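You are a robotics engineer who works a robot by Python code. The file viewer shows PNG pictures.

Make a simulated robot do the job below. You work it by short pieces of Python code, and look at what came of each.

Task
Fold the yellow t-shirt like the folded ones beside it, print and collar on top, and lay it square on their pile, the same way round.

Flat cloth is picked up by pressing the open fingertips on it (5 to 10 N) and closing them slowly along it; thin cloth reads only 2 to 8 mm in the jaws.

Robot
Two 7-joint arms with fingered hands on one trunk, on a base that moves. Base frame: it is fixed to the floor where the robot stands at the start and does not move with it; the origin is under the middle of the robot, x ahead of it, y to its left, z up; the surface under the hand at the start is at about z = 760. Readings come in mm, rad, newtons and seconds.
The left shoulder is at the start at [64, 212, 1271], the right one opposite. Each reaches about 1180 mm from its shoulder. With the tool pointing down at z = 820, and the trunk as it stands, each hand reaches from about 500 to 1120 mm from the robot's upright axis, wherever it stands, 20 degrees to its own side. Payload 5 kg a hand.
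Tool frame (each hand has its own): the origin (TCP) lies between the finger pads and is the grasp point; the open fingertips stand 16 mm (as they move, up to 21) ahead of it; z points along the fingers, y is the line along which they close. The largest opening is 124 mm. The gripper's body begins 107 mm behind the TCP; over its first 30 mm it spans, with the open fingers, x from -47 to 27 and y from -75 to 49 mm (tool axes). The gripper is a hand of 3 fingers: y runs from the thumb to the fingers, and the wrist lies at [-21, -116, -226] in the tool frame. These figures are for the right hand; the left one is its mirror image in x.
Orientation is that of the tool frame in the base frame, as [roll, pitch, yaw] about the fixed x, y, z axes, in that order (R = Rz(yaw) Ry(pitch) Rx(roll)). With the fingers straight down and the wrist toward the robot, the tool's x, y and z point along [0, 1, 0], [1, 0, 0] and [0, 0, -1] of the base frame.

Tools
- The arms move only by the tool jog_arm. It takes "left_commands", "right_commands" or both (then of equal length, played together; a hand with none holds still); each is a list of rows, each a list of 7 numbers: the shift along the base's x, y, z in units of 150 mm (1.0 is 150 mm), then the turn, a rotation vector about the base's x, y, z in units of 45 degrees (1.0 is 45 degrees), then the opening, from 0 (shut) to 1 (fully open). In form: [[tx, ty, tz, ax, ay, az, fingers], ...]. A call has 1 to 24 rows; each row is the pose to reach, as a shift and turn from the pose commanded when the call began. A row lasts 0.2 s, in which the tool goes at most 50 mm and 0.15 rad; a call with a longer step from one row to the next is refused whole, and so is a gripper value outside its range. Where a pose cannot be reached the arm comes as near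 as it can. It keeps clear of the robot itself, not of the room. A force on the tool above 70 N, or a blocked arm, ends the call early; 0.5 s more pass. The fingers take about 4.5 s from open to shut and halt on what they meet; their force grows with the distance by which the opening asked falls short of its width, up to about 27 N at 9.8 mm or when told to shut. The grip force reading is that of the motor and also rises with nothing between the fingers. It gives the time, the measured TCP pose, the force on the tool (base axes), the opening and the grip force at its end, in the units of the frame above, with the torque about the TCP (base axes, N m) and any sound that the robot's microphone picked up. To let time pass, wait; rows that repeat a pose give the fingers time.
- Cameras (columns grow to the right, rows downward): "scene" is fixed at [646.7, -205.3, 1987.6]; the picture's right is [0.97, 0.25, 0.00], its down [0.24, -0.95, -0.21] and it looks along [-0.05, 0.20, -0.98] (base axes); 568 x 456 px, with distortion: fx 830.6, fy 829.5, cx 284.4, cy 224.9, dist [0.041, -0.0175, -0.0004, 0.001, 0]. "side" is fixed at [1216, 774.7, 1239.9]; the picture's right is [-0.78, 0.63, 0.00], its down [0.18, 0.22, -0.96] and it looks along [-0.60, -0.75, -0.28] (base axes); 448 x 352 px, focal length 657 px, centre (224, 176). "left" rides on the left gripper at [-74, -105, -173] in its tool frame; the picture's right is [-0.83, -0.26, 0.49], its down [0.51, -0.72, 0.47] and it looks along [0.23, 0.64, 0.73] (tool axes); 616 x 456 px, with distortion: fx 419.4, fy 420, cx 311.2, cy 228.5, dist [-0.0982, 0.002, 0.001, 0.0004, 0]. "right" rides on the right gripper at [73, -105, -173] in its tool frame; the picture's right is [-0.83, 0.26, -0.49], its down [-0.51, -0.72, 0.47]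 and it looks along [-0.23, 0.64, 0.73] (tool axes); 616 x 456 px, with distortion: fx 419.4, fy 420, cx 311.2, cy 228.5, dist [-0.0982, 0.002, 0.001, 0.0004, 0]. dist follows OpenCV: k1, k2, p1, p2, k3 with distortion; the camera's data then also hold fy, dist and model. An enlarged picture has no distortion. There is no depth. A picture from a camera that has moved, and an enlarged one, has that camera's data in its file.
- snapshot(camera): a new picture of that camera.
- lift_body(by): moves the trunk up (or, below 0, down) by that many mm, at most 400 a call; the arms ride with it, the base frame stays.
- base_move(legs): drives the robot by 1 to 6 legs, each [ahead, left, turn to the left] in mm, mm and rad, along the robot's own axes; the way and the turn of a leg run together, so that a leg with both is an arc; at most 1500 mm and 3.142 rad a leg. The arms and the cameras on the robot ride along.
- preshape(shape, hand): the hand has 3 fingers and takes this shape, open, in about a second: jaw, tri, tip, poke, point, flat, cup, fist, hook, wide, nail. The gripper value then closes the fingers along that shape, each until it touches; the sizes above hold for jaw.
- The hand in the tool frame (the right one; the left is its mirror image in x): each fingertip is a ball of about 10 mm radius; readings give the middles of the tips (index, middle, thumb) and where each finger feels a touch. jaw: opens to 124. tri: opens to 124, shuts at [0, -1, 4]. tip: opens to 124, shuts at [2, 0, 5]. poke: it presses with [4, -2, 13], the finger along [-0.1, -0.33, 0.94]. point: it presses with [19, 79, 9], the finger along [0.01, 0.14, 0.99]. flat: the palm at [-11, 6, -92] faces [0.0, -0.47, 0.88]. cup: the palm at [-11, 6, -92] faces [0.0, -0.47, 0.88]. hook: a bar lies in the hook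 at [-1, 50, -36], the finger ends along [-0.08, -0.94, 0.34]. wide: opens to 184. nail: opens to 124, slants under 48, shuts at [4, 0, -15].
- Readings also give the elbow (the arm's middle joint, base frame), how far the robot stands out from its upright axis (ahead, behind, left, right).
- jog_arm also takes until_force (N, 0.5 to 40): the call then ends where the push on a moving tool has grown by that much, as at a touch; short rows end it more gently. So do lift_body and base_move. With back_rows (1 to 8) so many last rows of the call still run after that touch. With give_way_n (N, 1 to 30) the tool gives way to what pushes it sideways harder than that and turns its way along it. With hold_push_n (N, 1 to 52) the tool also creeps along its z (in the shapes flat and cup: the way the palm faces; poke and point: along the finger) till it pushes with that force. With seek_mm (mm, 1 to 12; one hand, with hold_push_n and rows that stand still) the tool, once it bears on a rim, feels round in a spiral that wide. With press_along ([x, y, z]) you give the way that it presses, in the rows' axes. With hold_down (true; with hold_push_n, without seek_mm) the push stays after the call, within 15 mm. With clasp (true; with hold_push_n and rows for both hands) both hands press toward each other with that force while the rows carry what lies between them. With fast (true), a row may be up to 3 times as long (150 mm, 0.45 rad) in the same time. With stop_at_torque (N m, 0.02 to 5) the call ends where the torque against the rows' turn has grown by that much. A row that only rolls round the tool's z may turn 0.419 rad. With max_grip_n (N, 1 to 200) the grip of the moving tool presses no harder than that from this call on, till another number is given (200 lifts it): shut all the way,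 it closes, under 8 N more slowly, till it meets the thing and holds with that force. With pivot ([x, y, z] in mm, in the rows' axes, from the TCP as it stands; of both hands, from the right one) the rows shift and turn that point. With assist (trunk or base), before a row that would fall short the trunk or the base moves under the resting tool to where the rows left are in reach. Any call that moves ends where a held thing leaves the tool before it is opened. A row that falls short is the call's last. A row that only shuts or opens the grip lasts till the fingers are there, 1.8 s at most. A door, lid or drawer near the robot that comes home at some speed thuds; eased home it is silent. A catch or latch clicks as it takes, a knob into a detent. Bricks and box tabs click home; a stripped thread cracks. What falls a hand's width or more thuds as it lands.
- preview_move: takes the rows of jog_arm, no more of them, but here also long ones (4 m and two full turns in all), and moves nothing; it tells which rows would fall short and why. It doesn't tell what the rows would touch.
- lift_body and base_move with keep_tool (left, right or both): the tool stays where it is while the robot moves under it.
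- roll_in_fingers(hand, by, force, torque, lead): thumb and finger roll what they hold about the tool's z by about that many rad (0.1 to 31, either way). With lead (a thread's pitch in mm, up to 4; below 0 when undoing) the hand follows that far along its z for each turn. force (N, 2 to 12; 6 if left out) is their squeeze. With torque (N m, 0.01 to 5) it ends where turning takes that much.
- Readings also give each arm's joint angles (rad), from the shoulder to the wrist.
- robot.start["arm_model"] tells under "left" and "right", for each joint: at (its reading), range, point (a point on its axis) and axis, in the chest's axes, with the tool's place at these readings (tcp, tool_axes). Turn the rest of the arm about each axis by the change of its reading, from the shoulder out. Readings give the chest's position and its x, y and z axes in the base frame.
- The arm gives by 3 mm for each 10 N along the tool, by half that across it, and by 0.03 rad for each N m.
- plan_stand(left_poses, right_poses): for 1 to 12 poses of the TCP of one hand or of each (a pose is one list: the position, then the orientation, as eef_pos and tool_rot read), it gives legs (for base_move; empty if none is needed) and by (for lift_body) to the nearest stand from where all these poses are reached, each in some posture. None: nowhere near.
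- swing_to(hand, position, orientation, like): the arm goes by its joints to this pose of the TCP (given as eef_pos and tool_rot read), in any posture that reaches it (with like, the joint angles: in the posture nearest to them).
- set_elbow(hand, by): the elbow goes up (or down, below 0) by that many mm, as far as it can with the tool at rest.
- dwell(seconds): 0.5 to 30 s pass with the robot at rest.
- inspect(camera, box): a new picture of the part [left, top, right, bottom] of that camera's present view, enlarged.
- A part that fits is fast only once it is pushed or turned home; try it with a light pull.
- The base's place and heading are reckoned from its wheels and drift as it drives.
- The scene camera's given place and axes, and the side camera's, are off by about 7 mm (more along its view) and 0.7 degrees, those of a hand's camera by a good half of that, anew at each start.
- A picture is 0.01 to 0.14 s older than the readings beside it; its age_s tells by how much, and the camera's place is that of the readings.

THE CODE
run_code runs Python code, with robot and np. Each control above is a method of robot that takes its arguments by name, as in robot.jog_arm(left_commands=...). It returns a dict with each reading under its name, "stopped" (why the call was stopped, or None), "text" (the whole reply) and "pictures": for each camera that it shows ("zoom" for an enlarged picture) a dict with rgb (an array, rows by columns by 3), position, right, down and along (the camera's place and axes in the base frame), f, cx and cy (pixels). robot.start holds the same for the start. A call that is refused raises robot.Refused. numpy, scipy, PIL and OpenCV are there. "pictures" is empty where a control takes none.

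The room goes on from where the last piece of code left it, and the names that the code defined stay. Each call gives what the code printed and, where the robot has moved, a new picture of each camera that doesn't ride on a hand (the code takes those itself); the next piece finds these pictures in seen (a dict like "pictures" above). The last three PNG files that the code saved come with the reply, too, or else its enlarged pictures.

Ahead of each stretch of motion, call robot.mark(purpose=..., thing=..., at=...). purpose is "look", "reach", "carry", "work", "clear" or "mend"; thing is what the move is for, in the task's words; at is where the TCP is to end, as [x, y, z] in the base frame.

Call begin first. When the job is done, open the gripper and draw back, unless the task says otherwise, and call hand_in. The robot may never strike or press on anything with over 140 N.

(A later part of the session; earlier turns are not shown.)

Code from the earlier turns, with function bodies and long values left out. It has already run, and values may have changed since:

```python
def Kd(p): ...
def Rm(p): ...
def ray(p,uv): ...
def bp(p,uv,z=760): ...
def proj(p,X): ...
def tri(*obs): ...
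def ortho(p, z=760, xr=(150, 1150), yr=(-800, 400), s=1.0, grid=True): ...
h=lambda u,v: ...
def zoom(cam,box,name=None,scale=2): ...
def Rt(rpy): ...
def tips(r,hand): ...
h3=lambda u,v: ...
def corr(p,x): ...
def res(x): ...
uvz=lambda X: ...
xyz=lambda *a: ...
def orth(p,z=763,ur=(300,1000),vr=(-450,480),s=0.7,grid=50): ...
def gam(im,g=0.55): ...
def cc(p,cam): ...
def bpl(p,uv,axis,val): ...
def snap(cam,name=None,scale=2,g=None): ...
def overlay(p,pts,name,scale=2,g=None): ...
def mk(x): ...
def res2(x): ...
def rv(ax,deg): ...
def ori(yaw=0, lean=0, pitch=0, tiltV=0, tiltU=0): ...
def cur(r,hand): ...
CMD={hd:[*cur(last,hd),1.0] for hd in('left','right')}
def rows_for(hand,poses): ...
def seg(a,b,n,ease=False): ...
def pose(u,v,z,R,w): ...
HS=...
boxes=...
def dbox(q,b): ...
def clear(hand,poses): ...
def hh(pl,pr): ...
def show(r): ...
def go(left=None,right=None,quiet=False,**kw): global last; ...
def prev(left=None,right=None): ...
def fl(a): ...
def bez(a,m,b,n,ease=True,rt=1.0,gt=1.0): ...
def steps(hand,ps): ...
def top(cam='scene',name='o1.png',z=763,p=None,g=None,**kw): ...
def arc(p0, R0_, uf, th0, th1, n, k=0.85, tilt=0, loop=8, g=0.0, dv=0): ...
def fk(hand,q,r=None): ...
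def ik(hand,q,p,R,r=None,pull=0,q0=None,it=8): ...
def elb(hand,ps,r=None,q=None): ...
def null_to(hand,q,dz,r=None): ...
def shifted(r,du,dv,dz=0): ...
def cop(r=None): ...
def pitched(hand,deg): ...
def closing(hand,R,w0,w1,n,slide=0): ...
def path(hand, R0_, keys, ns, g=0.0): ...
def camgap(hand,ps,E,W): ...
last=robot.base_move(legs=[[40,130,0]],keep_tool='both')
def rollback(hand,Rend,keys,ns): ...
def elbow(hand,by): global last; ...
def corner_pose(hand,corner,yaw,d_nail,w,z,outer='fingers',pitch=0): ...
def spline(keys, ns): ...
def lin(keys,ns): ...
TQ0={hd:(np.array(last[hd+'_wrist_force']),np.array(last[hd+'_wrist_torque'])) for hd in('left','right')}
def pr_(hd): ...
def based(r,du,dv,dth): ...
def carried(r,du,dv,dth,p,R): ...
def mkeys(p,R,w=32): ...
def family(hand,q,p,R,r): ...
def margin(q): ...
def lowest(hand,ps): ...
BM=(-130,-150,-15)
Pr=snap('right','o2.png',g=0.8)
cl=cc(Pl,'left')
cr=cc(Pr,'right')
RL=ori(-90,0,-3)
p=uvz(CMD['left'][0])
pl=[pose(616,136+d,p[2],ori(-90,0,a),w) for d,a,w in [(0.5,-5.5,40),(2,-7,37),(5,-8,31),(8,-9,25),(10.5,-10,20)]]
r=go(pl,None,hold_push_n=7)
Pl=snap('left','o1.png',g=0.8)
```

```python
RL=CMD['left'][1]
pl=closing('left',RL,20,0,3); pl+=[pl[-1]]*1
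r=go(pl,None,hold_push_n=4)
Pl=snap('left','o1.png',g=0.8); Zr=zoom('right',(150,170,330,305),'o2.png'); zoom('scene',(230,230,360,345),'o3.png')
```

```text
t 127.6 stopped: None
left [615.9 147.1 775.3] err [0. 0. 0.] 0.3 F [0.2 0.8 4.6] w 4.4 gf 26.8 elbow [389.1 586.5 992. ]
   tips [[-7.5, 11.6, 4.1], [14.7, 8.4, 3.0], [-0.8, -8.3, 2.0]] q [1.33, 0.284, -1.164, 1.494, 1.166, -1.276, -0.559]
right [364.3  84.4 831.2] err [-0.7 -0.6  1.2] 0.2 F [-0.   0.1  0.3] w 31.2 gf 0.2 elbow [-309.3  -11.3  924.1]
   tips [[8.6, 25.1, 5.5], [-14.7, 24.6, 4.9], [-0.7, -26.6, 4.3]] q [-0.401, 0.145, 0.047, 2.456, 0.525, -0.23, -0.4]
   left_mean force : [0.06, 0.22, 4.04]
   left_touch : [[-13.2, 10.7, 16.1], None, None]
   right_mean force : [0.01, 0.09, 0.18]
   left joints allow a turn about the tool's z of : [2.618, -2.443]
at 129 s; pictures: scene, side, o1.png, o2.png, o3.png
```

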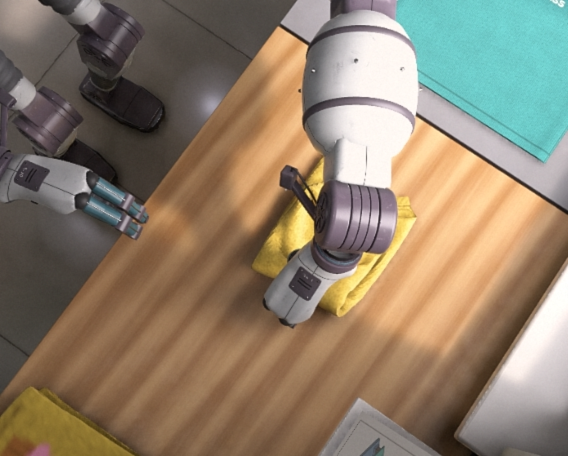

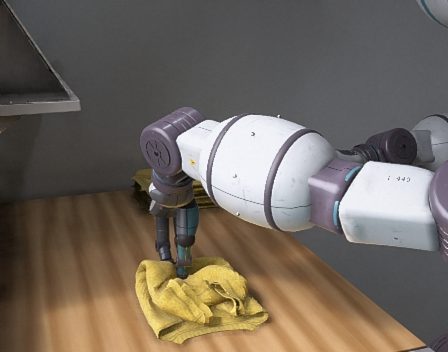

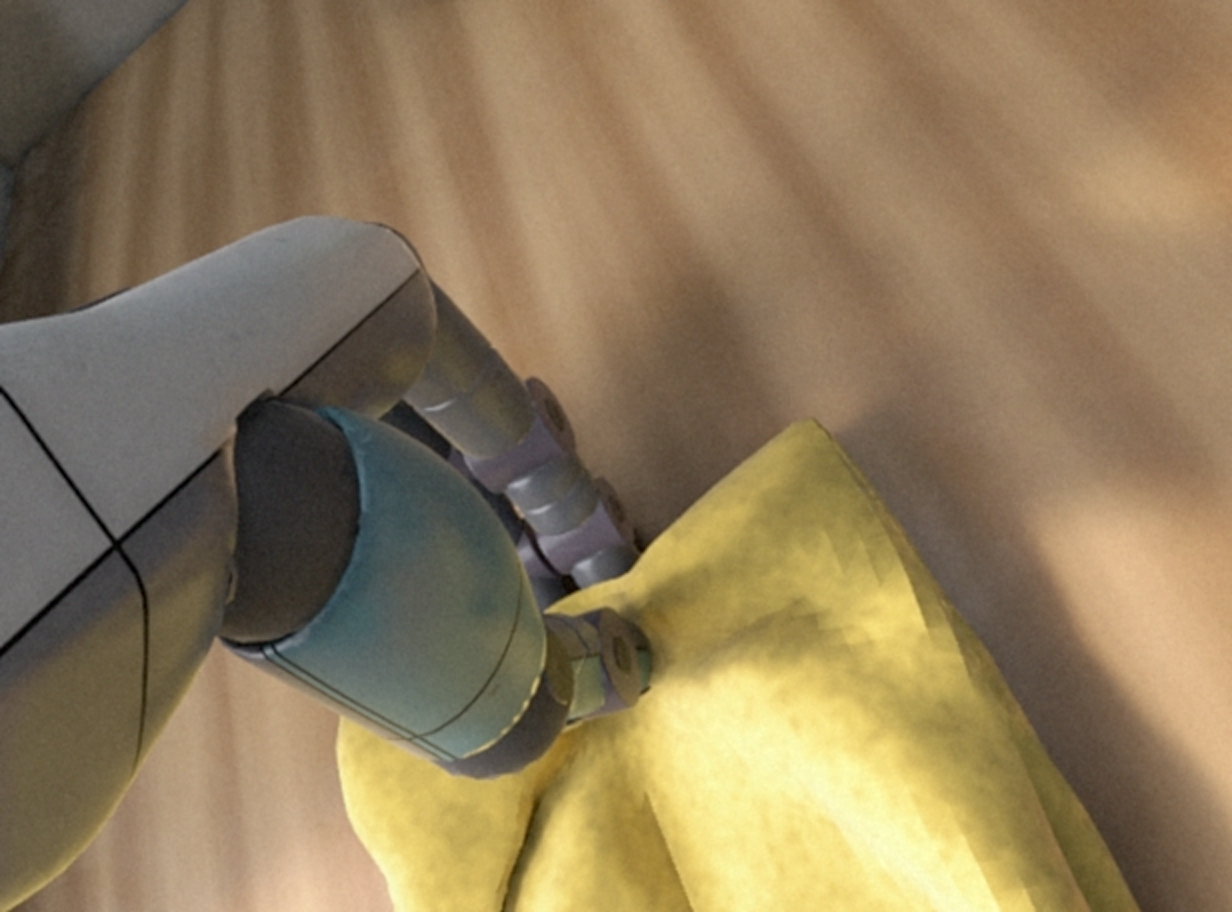

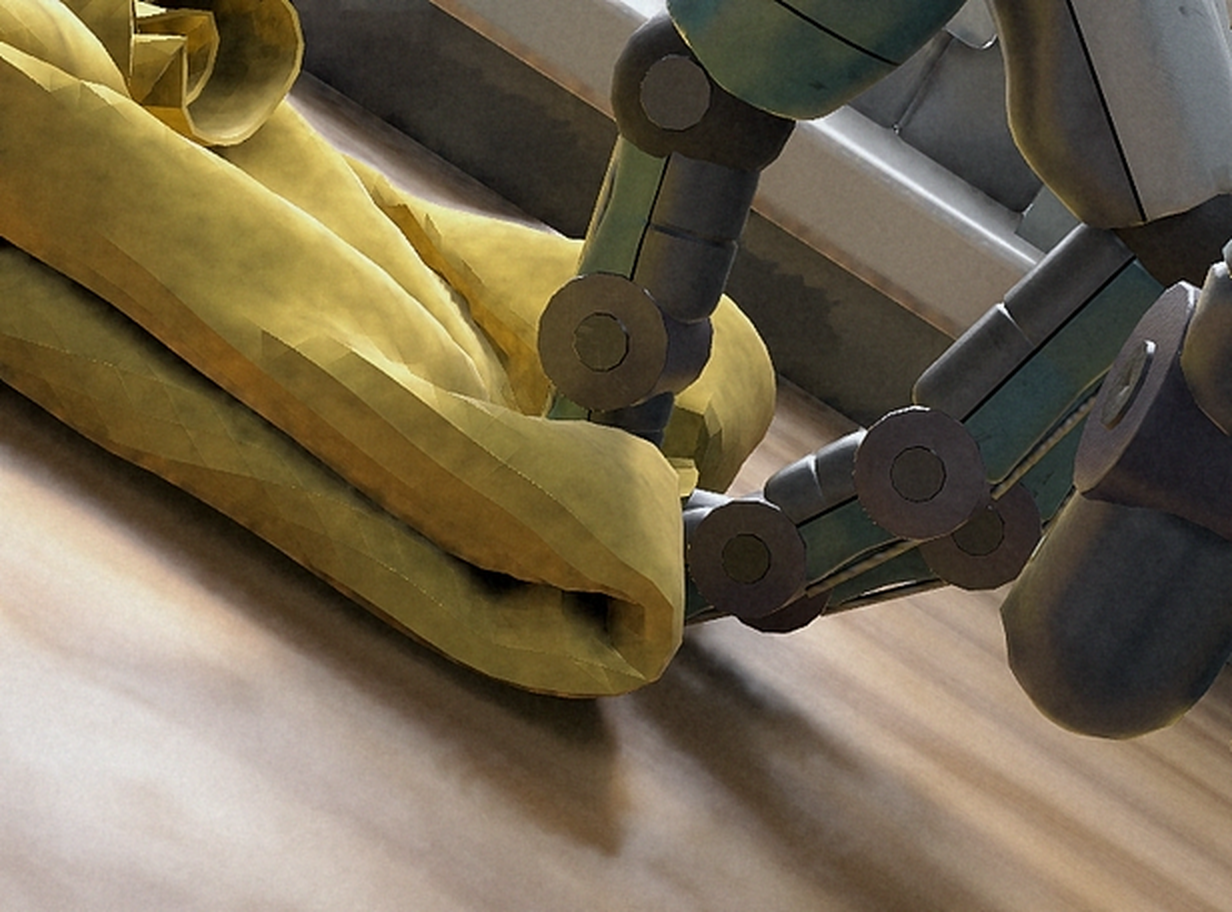

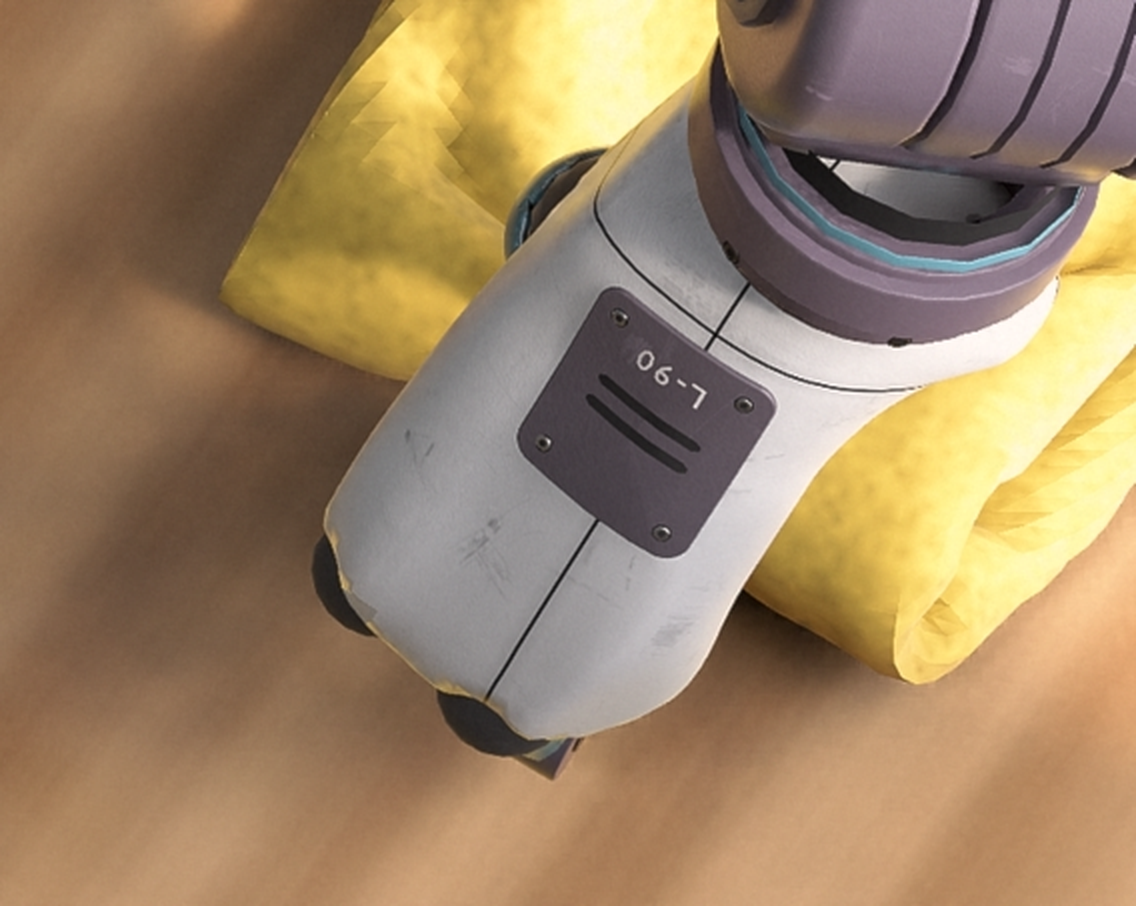

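```python
print(last['t'],uvz(CMD['left'][0]),CMD['left'][2])
CMD['left'][0]=CMD['left'][0]-np.array([0,0,2.0])
K=[(*uvz(CMD['left'][0]),-90,-10,0),(616,148,790,-90,-9,0),(617,160,850,-90,-4,0),(618,180,905,-90,0,0)]
pl=spline(K,[2,3,3])
print(steps('left',pl))
robot.mark(purpose='carry',thing='folded yellow t-shirt',at=[float(x) for x in xyz(420,-262,850)])
r=go(pl,None)
Pl=snap('left','o1.png',g=0.8); Pr=snap('right','o2.png',g=0.8); Zs=zoom('side',(100,170,320,352),'o3.png')
```

```text
127.6 [615.9 147.1 775.3] 0.0
(np.float64(22.5), 0.033)
t 130.7 stopped: None
left [618.3 180.2 905.3] err [0.3 0.2 0.3] 0.1 F [ 0.3  0.  -0.8] w 1.8 gf 26.8 elbow [ 388.   642.3 1018. ]
   tips [[-7.9, 11.4, 4.8], [15.2, 6.9, 3.0], [-0.2, -7.6, 2.8]] q [1.361, 0.398, -0.998, 1.676, 1.333, -1.321, -0.55]
right [364.6  84.3 831.1] err [-0.4 -0.7  1.1] 0.1 F [-0.1 -0.   0.1] w 31.2 gf 0.1 elbow [-310.   -11.6  924. ]
   tips [[8.6, 25.1, 5.5], [-14.7, 24.6, 4.9], [-0.7, -26.6, 4.3]] q [-0.401, 0.145, 0.047, 2.456, 0.525, -0.23, -0.4]
   left joints allow a turn about the tool's z of : [2.618, -1.92]
at 132 s; pictures: scene, side, o1.png, o2.png, o3.png
```

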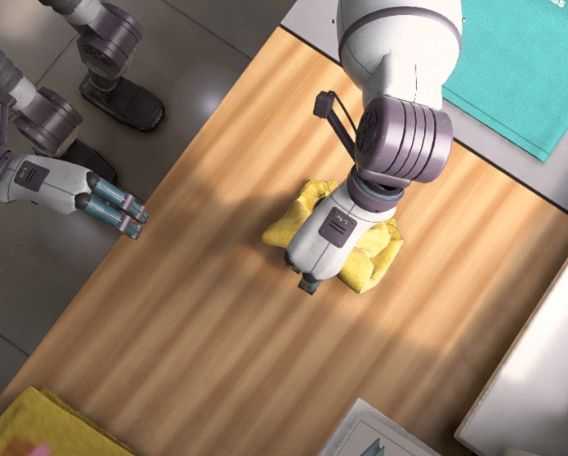

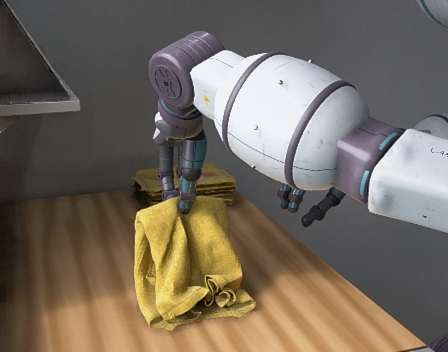

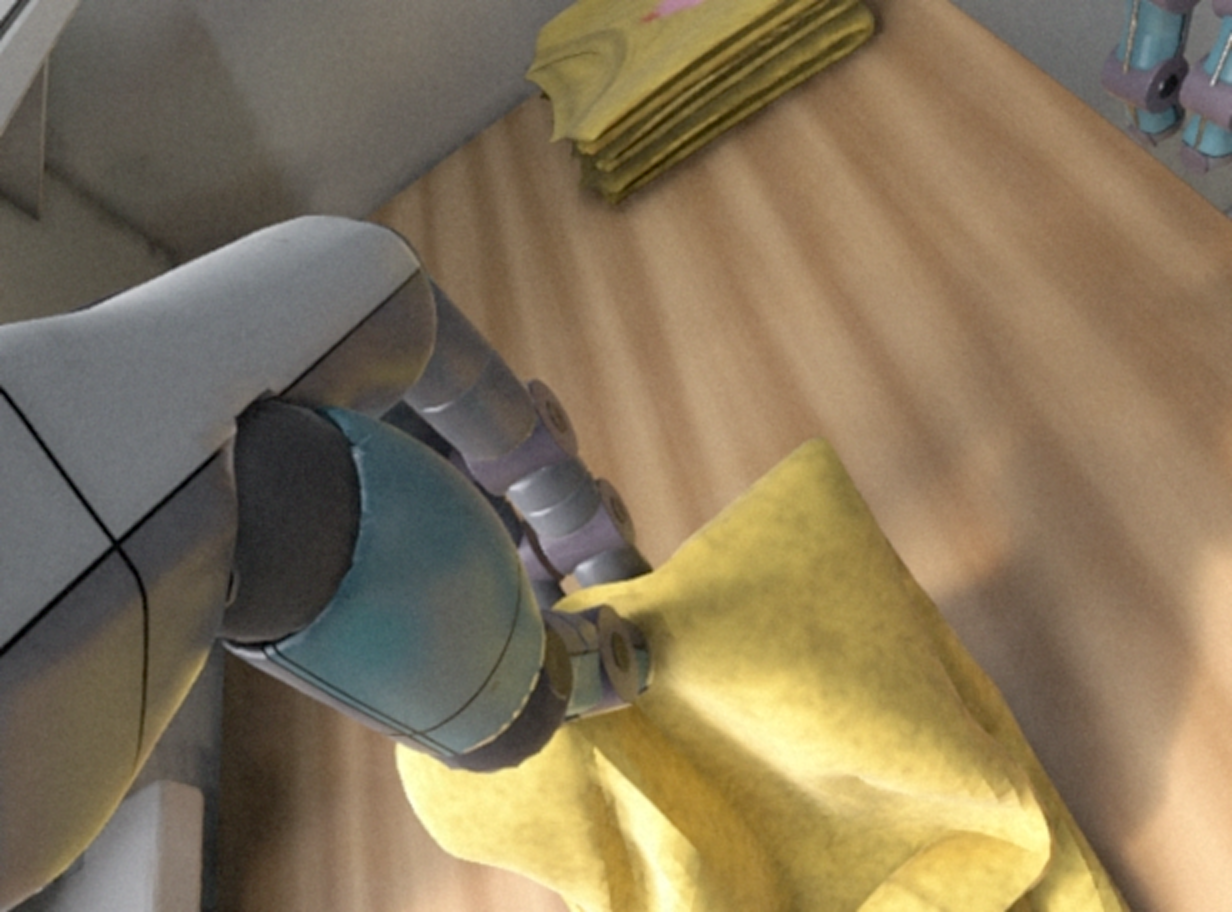

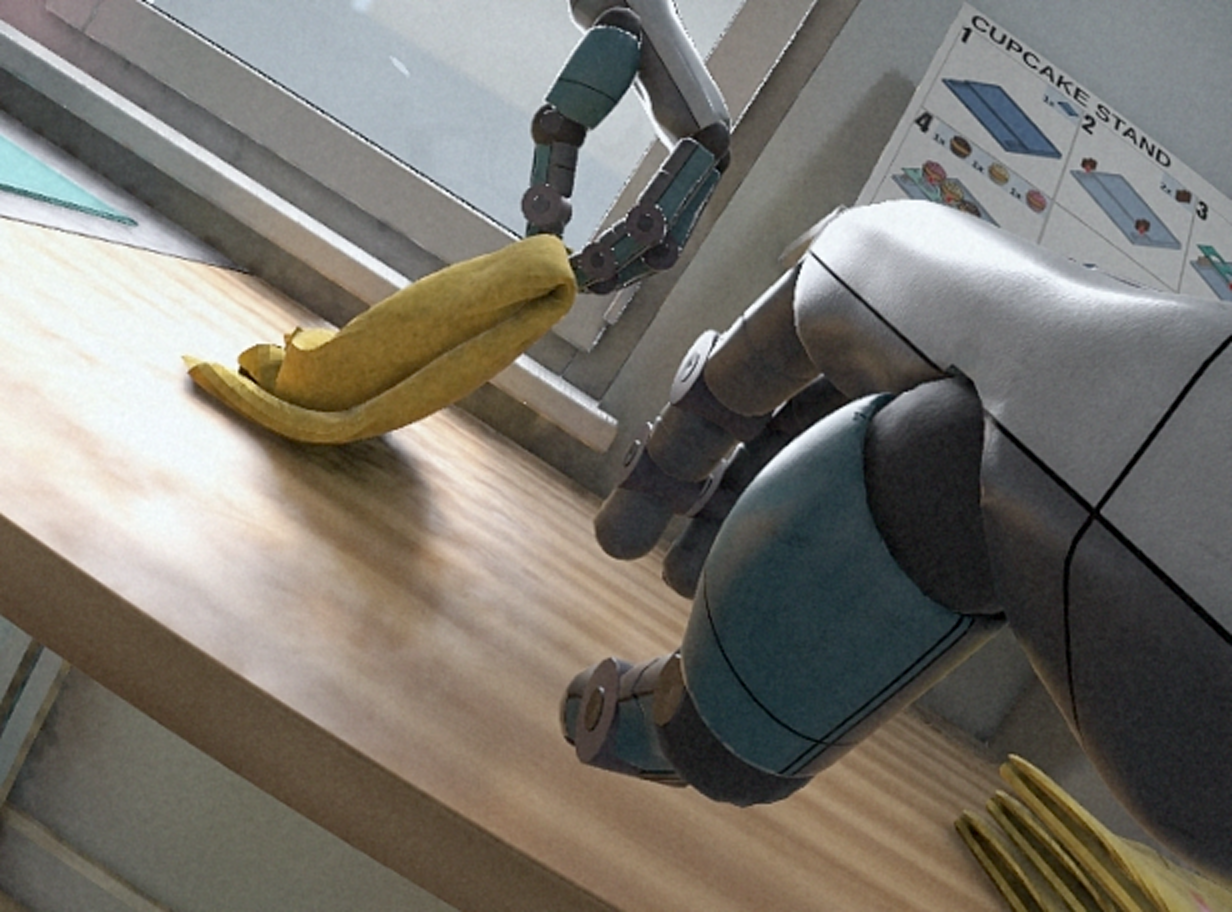

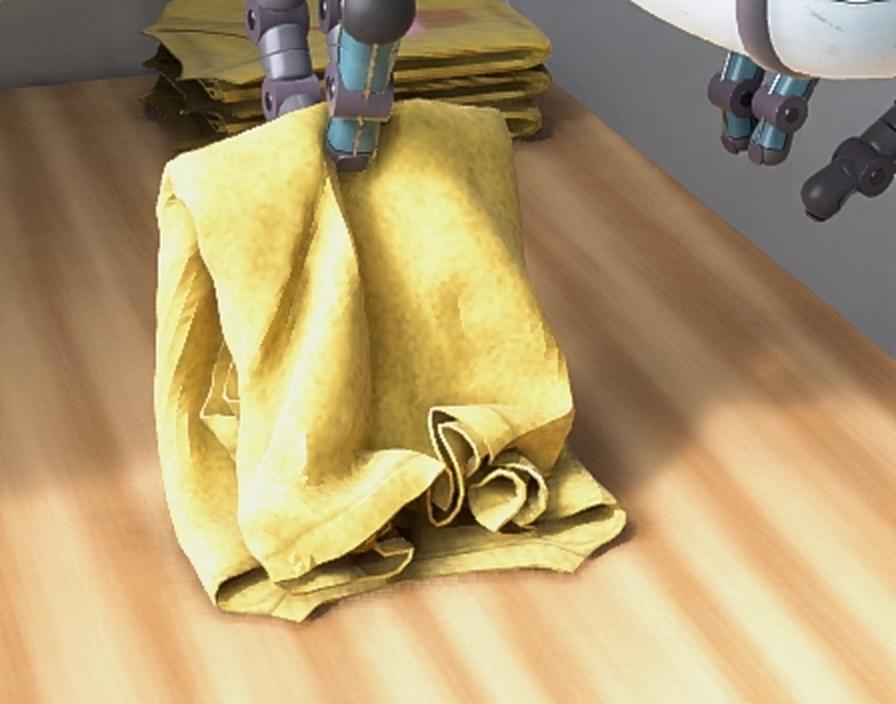

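```python
K=[(618,180,905,-90,0,0),(628,205,995,-90,0,0),(660,205,1050,-62,0,0),(700,195,1062,18,0,0)]
pl=spline(K,[4,6,14])
E,Q,W=elb('left',pl); print(steps('left',pl),clear('left',pl),E[[0,9,-1]].round(),Q[[0,9,16,-1]].round(2).tolist(),min(camgap('left',pl,E,W)))
path_=[(*carried(last,BM[0]*f,BM[1]*f,BM[2]*f,*pl[-1][:2]),0) for f in np.linspace(0,1,11)]
print(clear('left',path_),uvz(path_[-1][0]))
s=based(last,*BM)
K2=[mkeys(*path_[-1][:2],0),(612,-258,1056,3,0,0),(500,-260,930,3,10,0),(405,-262,845,3,20,0),(335,-262,850,3,0,30)]
p2=spline(K2,[6,5,4,3]); E2,Q2,W2=elb('left',p2,s,Q[-1]); print(clear('left',p2),E2[[5,10,14,-1]].round(),Q2[[5,10,14,-1]].round(2).tolist())
prev(pl,None)
```

```text
(np.float64(28.7), 0.112) {} [[ 393.  648. 1029.]
 [ 418.  660. 1084.]
 [ 452.  555. 1093.]] [[1.39, 0.41, -0.98, 1.7, 1.36, -1.35, -0.53], [1.52, 0.43, -0.93, 1.78, 1.17, -1.4, 0.03], [1.54, 0.38, -0.97, 1.84, 0.77, -1.58, 0.7], [1.57, 0.21, -1.02, 1.75, 0.48, -1.99, 1.31]] 89
{'shelf': 53} [ 524.2 -146.7 1062. ]
{'shelf': 76, 'wallR': 12, 'pile': 41} [[ 371.  159. 1142.]
 [ 340.  188. 1045.]
 [ 303.  184.  990.]
 [ 281.  178.  966.]] [[1.69, -0.01, -1.06, 1.25, 0.44, -1.76, 1.22], [1.48, 0.04, -1.26, 1.56, 0.19, -1.81, 1.47], [1.36, 0.02, -1.48, 1.65, -0.06, -1.89, 1.65], [1.29, -0.01, -1.31, 1.72, 0.19, -1.97, 1.59]]
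every row is in reach
left fingertips at the last pose, as now bent (base frame): [[736.0, -52.0, 1057.0], [733.0, -29.0, 1059.0], [718.0, -44.0, 1060.0]]
at 136 s; pictures: scene, side
```

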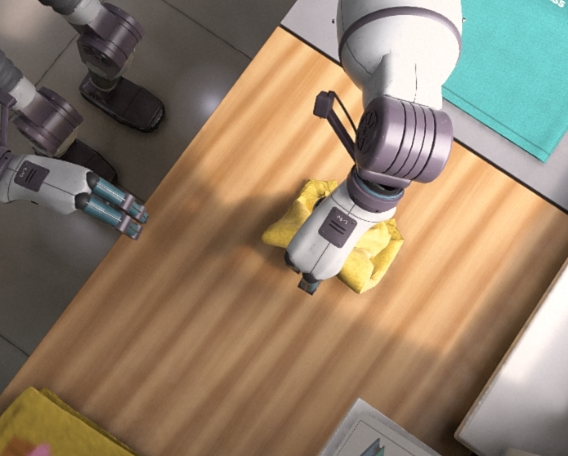

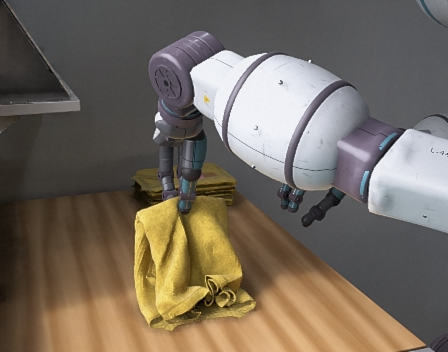

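```python
K=[(618,180,905,-90,0,0),(628,205,995,-90,0,0),(660,205,1050,-66,0,0),(700,195,1064,-15,0,0)]
pl=spline(K,[4,5,9])
print(steps('left',pl))
r=go(pl,None)
Pl=snap('left','o1.png',g=0.8); Pr=snap('right','o2.png',g=0.8); Zs=zoom('side',(20,60,260,300),'o3.png')
```

```text
(np.float64(28.3), 0.111)
t 140.5 stopped: None
left [ 700.2  195.1 1064.1] err [0.2 0.1 0.1] 0.2 F [ 0.3  0.3 -0.7] w 1.8 gf 26.9 elbow [ 439.7  612.5 1093. ]
   tips [[-7.5, 10.0, 4.5], [15.0, 7.4, 3.1], [0.2, -7.8, 1.9]] q [1.562, 0.332, -0.984, 1.801, 0.695, -1.655, 0.838]
right [364.6  84.5 831.2] err [-0.4 -0.5  1.2] 0.2 F [ 0.1 -0.1  0.2] w 31.2 gf 0.0 elbow [-309.1  -11.2  922.9]
   tips [[8.6, 25.1, 5.5], [-14.7, 24.6, 4.9], [-0.7, -26.6, 4.3]] q [-0.4, 0.145, 0.047, 2.457, 0.525, -0.232, -0.4]
   left joints allow a turn about the tool's z of : [3.665, -2.269]
at 142 s; pictures: scene, side, o1.png, o2.png, o3.png
```

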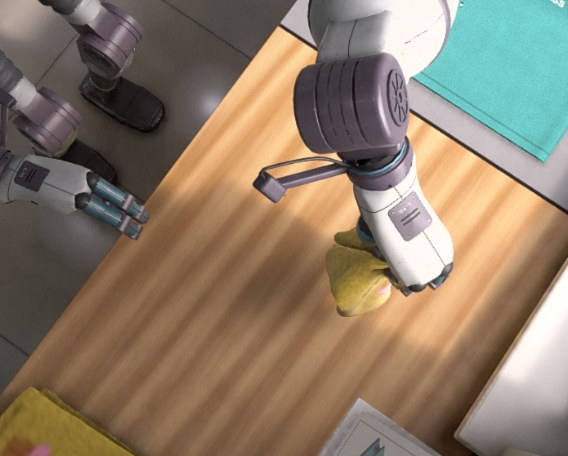

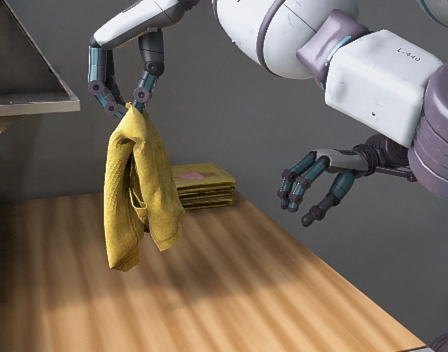

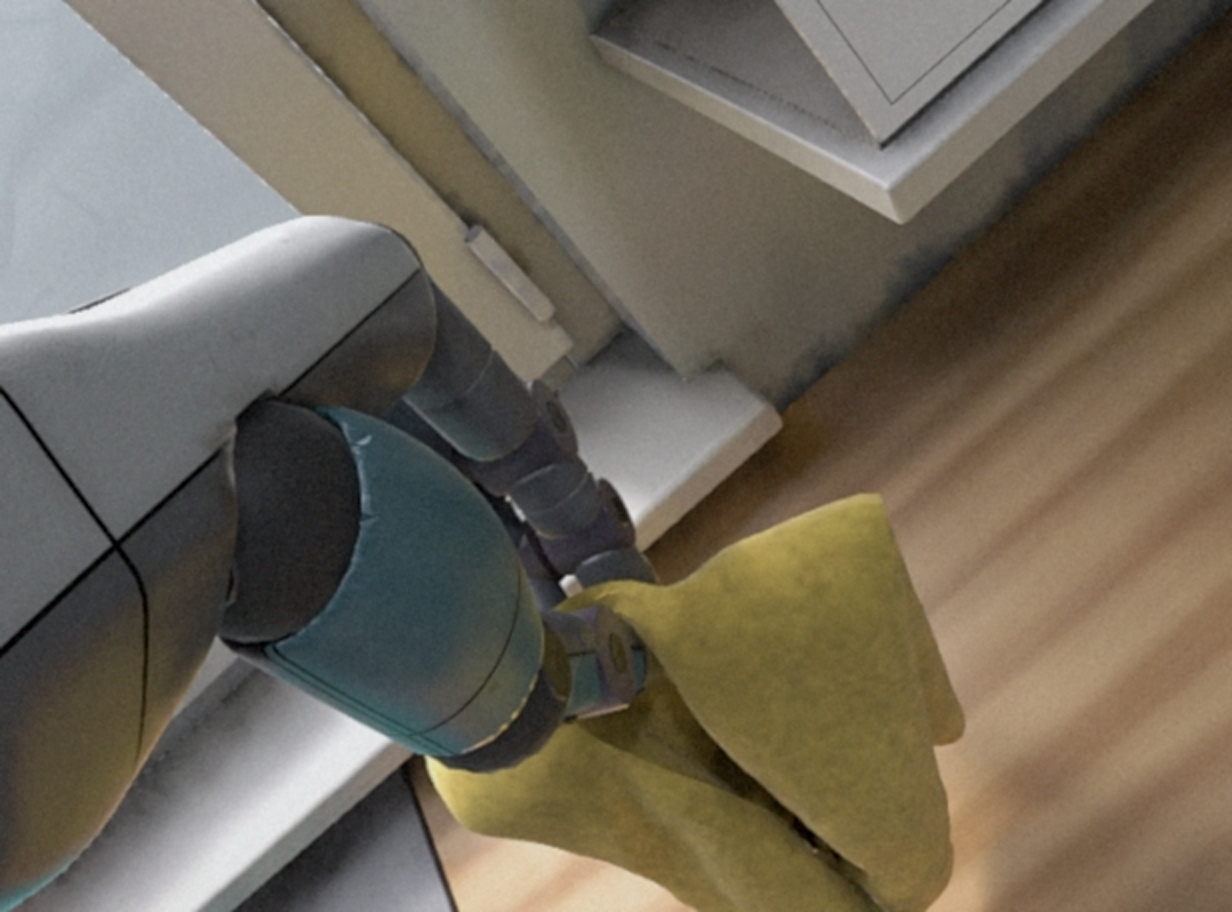

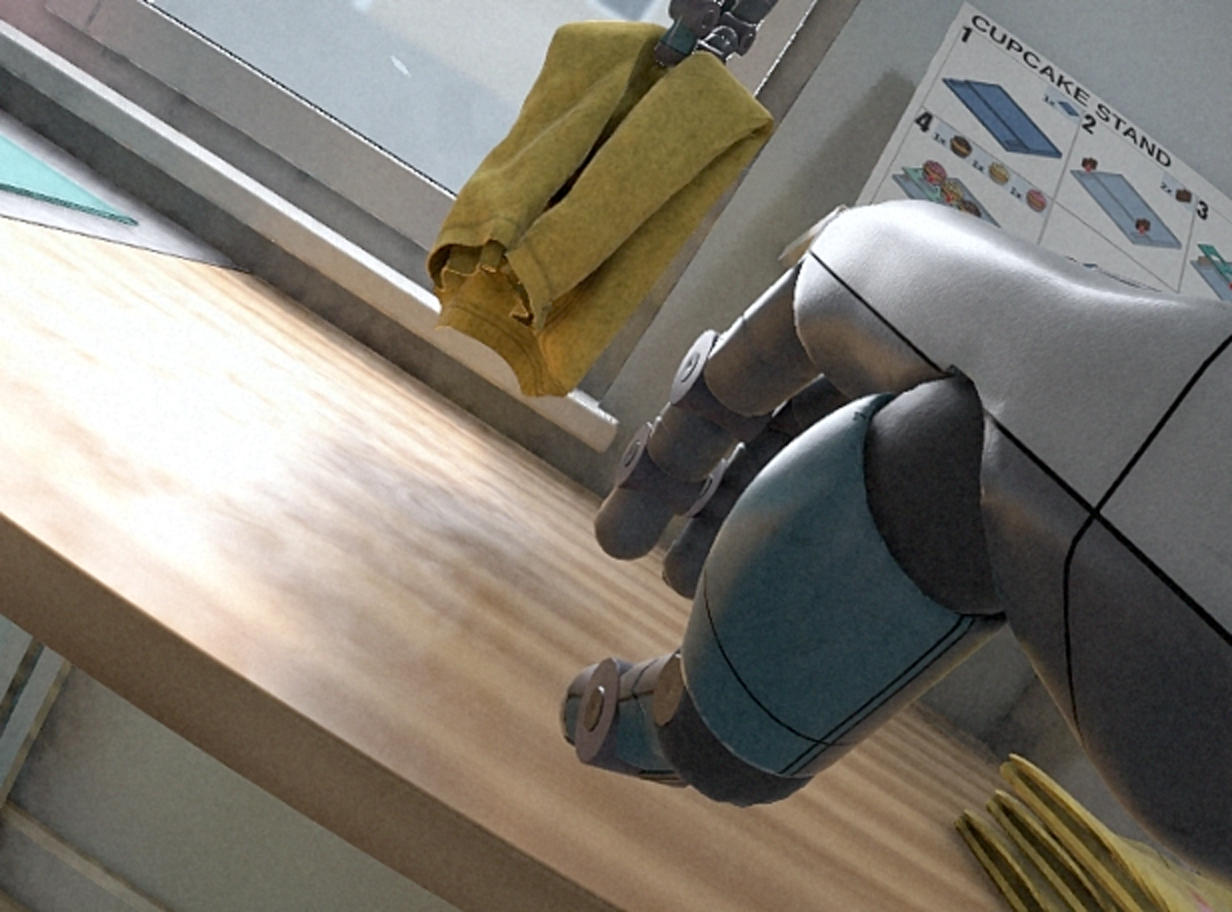

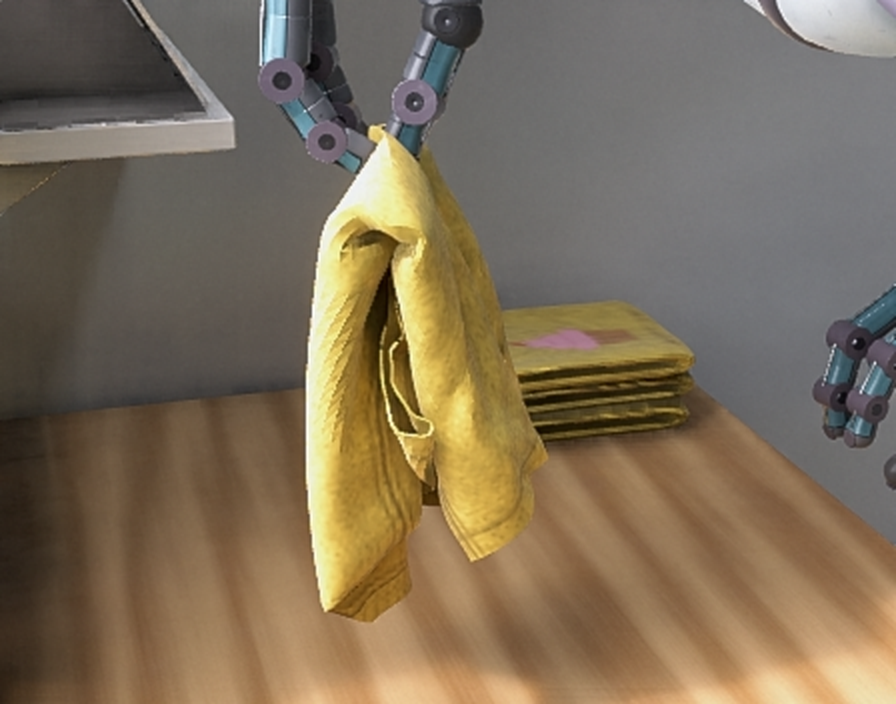

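```python
Zr=zoom('right',(170,0,430,210),'o1.png')
Za=zoom('scene',(300,205,440,330),'o2.png')
Zs=zoom('side',(60,90,260,285),'o3.png')
cr=cc(Pr,'right')
for nm,q in [('cornerL',(562,25)),('cornerR',(774,122)),('hemL',(428,262)),('hemR',(540,330)),('tipL',(438,327)),('tipR',(523,394)),('shR',(565,393))]:
    print(nm,[bpl(cr,h(*q),0,u_).round() for u_ in (650,680,710)])
```

```text
cornerL [array([ 650.,  257., 1028.]), array([ 680.,  265., 1037.]), array([ 710.,  273., 1046.])]
cornerR [array([ 650.,  123., 1047.]), array([ 680.,  123., 1057.]), array([ 710.,  123., 1067.])]
hemL [array([650., 251., 871.]), array([680., 258., 870.]), array([710., 266., 870.])]
hemR [array([650., 174., 872.]), array([680., 177., 872.]), array([710., 180., 871.])]
tipL [array([650., 226., 842.]), array([680., 232., 839.]), array([710., 238., 837.])]
tipR [array([650., 163., 835.]), array([680., 165., 832.]), array([710., 167., 829.])]
shR [array([650., 142., 849.]), array([680., 143., 847.]), array([710., 144., 845.])]
at 142 s; pictures: o1.png, o2.png, o3.png
```

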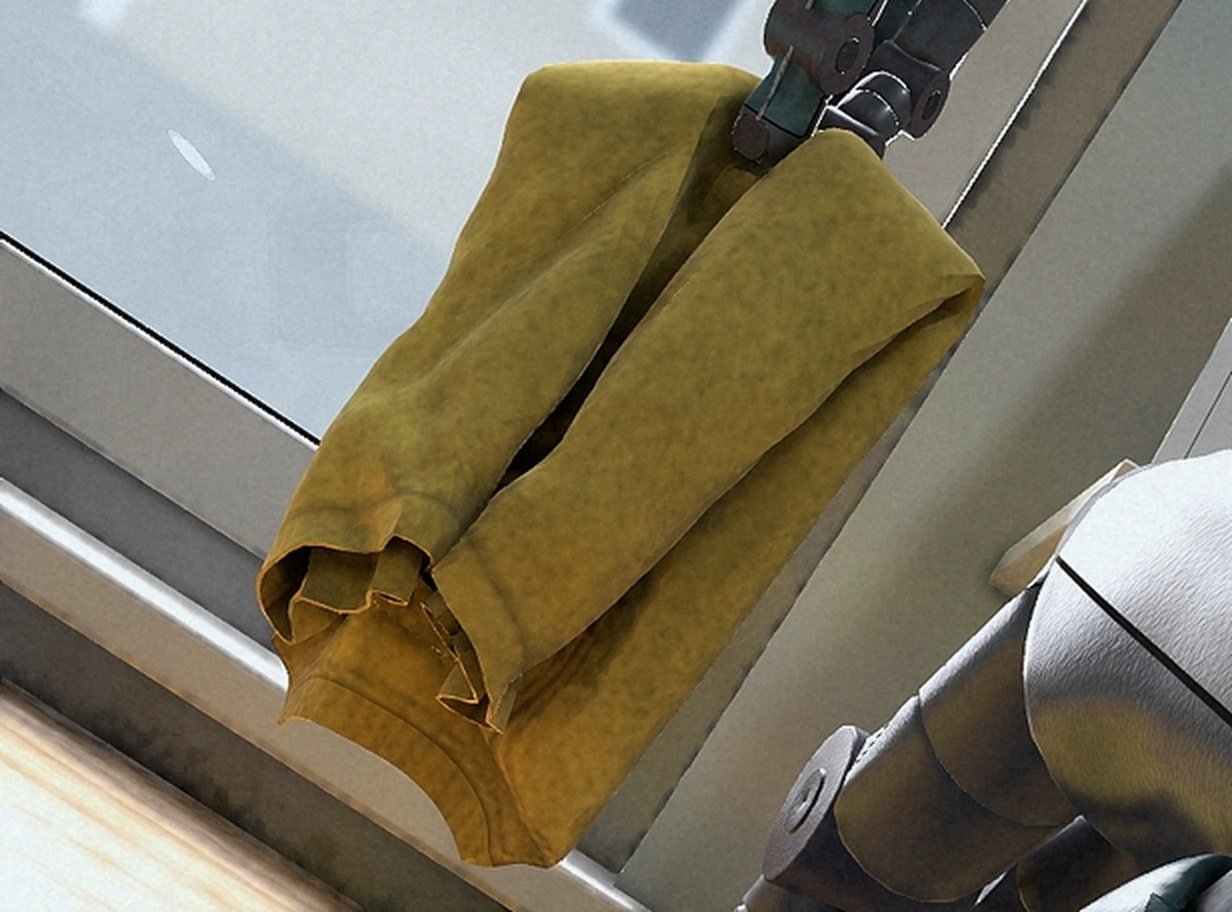

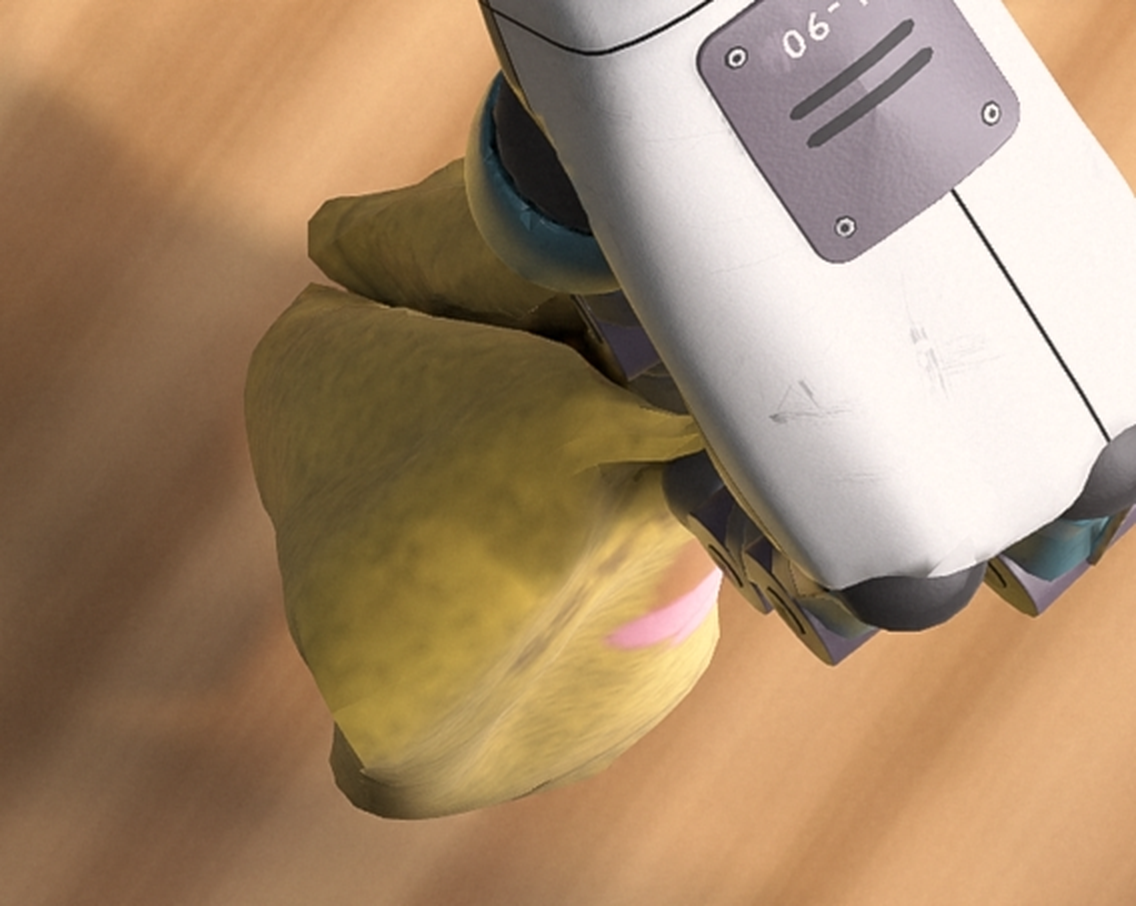

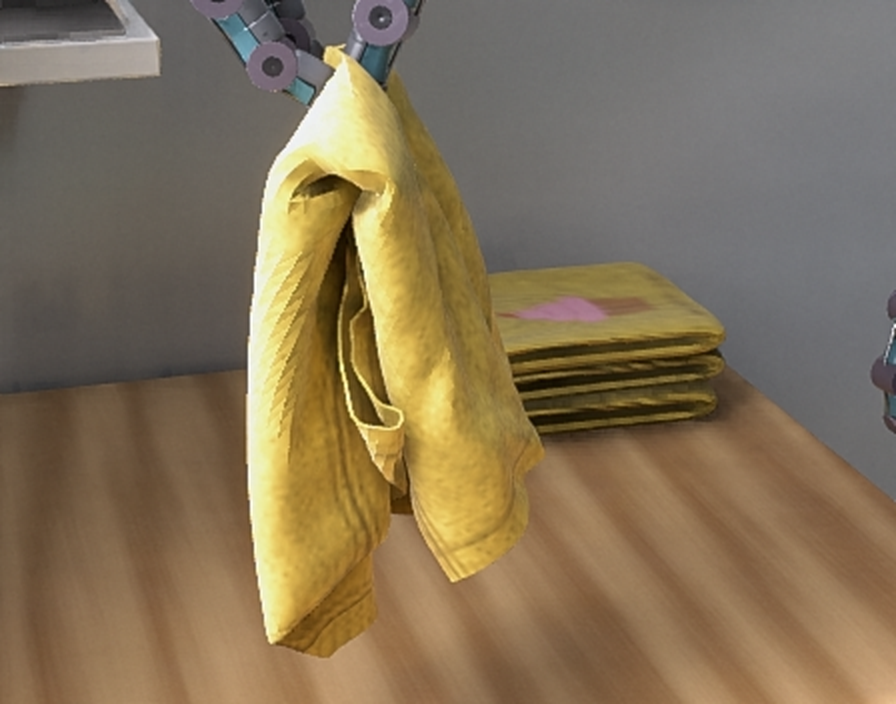

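```python
import time
def at_base(u,v,th):
    b=uvz(np.r_[last['robot x, y, heading'][:2],0]); h0=np.degrees(last['robot x, y, heading'][2])+19
    return based(last,u-b[0],v-b[1],th-h0)
def armsph(hand,q,r):
    p,R,pts,ax=fk(hand,q,r); S_,E_,W_=uvz(pts[1]),uvz(pts[3]),uvz(pts[5])
    o=[(S_+(E_-S_)*f,rr_) for f,rr_ in ((0.3,65),(0.6,60),(1,80))]+[(E_+(W_-E_)*f,rr_) for f,rr_ in ((0.22,62),(0.42,88),(0.6,88),(0.8,55))]
    return o+[(uvz(p+R@np.array(a,float)),rr_) for a,rr_ in HS[hand]]
boxes2=dict(boxes); boxes2['shelf']=((753,-390,1041),(960,53,1075)); boxes2['poster']=((800,-390,1075),(960,53,1150)); boxes2['poster2']=((850,-390,1150),(960,53,1400)); boxes2['wallR']=((-900,-600,0),(1000,-385,2500))
def env(sp): 
    d={k:min(dbox(c,b)-r_ for c,r_ in sp) for k,b in boxes2.items()}; k=min(d,key=d.get); return k,round(d[k])
def aa(a,b): return round(min(np.linalg.norm(c-d)-r_-s_ for c,r_ in a for d,s_ in b))
def evalcfg(base,KLk,KRk,ns,ql,qr,verbose=False):
    s=at_base(*base); PLk=spline(KLk,ns); PRk=spline(KRk,ns)
    ql=ik('left',ql,xyz(*KLk[0][:3]),ori(KLk[0][3],0,KLk[0][4]),s,it=25); qr=ik('right',qr,xyz(*KRk[0][:3]),ori(KRk[0][3],0,KRk[0][4]),s,it=25)
    EL,QL,WL=elb('left',PLk,s,ql); ER,QR,WR=elb('right',PRk,s,qr)
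    idx=np.cumsum(ns)-1
    sl=[armsph('left',QL[i],s) for i in idx]; sr=[armsph('right',QR[i],s) for i in idx]
    print(base,'L marg',np.min([margin(q) for q in QL],0).round(1).tolist(),'cam',min(camgap('left',PLk,EL,WL)),min((env(x) for x in sl),key=lambda t:t[1]),'| R marg',np.min([margin(q) for q in QR],0).round(1).tolist(),'cam',min(camgap('right',PRk,ER,WR)),min((env(x) for x in sr),key=lambda t:t[1]),'| aa',[aa(a,b) for a,b in zip(sl,sr)])
    if verbose: print(EL[idx].round(),QL[idx].round(2),ER[idx].round(),QR[idx].round(2))
def cfg(dvl,yl,dvr,yr,v0=40):
    C_=[(480,v0,790,0),(480,v0,778,0),(590,v0,1010,0),(610,-259,1055,0),(500,-260,930,0),(400,-262,845,0),(350,-262,855,0)]
    return [(u,v+dvl,z,yl,0,0) for u,v,z,_ in C_],[(u,v+dvr,z,yr,0,0) for u,v,z,_ in C_]
ns=[1,3,4,2,2,1]
for nm,c_ in (('left far',cfg(-43,-167,43,-7)),('left near',cfg(43,-170,-43,-15))):
    print(nm)
    for base in [(50,300,-55),(0,300,-45),(0,350,-55),(-50,300,-35),(50,380,-60)]:
        evalcfg(base,*c_,ns,[1.5,0.7,-1.2,1.6,1.6,-1.2,-1.2],[0.9,0.3,-0.5,2.0,0.8,-1.5,0.0])
```

```text
left far
(50, 300, -55) L marg [1.2, 0.8, 1.3, 0.5, 0.8, 0.4, 1.7] cam 38 ('wallR', 18) | R marg [1.7, 0.1, 1.5, 0.4, 2.3, 0.1, 2.7] cam 98 ('table', 36) | aa [10, 10, 10, 10, 10, 10]
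(0, 300, -45) L marg [1.1, 0.6, 1.3, 0.7, 0.9, 0.3, 1.5] cam 36 ('wallR', 18) | R marg [1.7, 0.2, 1.6, 0.4, 2.3, 0.1, 2.7] cam 102 ('table', 36) | aa [10, 10, 10, 10, 10, 10]
(0, 350, -55) L marg [1.1, 0.7, 1.3, 0.7, 0.9, 0.3, 1.5] cam 37 ('wallR', 18) | R marg [1.6, 0.1, 1.6, 0.6, 2.2, 0.2, 2.7] cam 99 ('table', 36) | aa [10, 10, 10, 10, 10, 10]
(-50, 300, -35) L marg [1.0, 0.2, 1.2, 0.2, 0.9, 0.2, 1.2] cam 35 ('wallR', 18) | R marg [1.7, 0.3, 1.8, 0.4, 2.3, 0.2, 2.6] cam 105 ('table', 36) | aa [10, 10, -19, 10, 10, 10]
(50, 380, -60) L marg [1.1, 0.7, 1.3, 0.6, 0.9, 0.3, 1.6] cam 39 ('wallR', 18) | R marg [1.6, 0.2, 1.6, 0.5, 2.2, 0.2, 2.7] cam 96 ('table', 36) | aa [10, 10, 10, 10, 10, 10]
left near
(50, 300, -55) L marg [1.3, 0.9, 1.3, 0.4, 0.8, 0.3, 1.7] cam 36 ('shelf', 22) | R marg [1.6, 0.2, 1.7, 0.4, 2.2, 0.1, 2.7] cam 101 ('wallR', 22) | aa [10, 10, 10, 10, 10, 10]
(0, 300, -45) L marg [1.2, 0.8, 1.3, 0.6, 0.8, 0.3, 1.6] cam 33 ('table', 36) | R marg [1.6, 0.3, 1.8, 0.5, 2.3, 0.2, 2.6] cam 104 ('wallR', 22) | aa [10, 10, 10, 10, 10, 10]
(0, 350, -55) L marg [1.2, 0.9, 1.3, 0.6, 0.8, 0.3, 1.6] cam 33 ('table', 36) | R marg [1.5, 0.2, 1.7, 0.6, 2.2, 0.2, 2.7] cam 102 ('wallR', 22) | aa [10, 10, 10, 10, 10, 10]
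(-50, 300, -35) L marg [1.1, 0.5, 1.2, 0.7, 0.9, 0.2, 1.3] cam 34 ('table', 36) | R marg [1.6, 0.4, 1.9, 0.5, 2.3, 0.2, 2.6] cam 106 ('wallR', 22) | aa [10, 10, 10, 10, 10, 10]
(50, 380, -60) L marg [1.2, 0.9, 1.3, 0.5, 0.8, 0.3, 1.7] cam 35 ('shelf', 33) | R marg [1.5, 0.2, 1.7, 0.6, 2.2, 0.2, 2.7] cam 99 ('wallR', 22) | aa [10, 10, 10, 10, 10, 10]
at 142 s; pictures: none, as the robot has not moved
```

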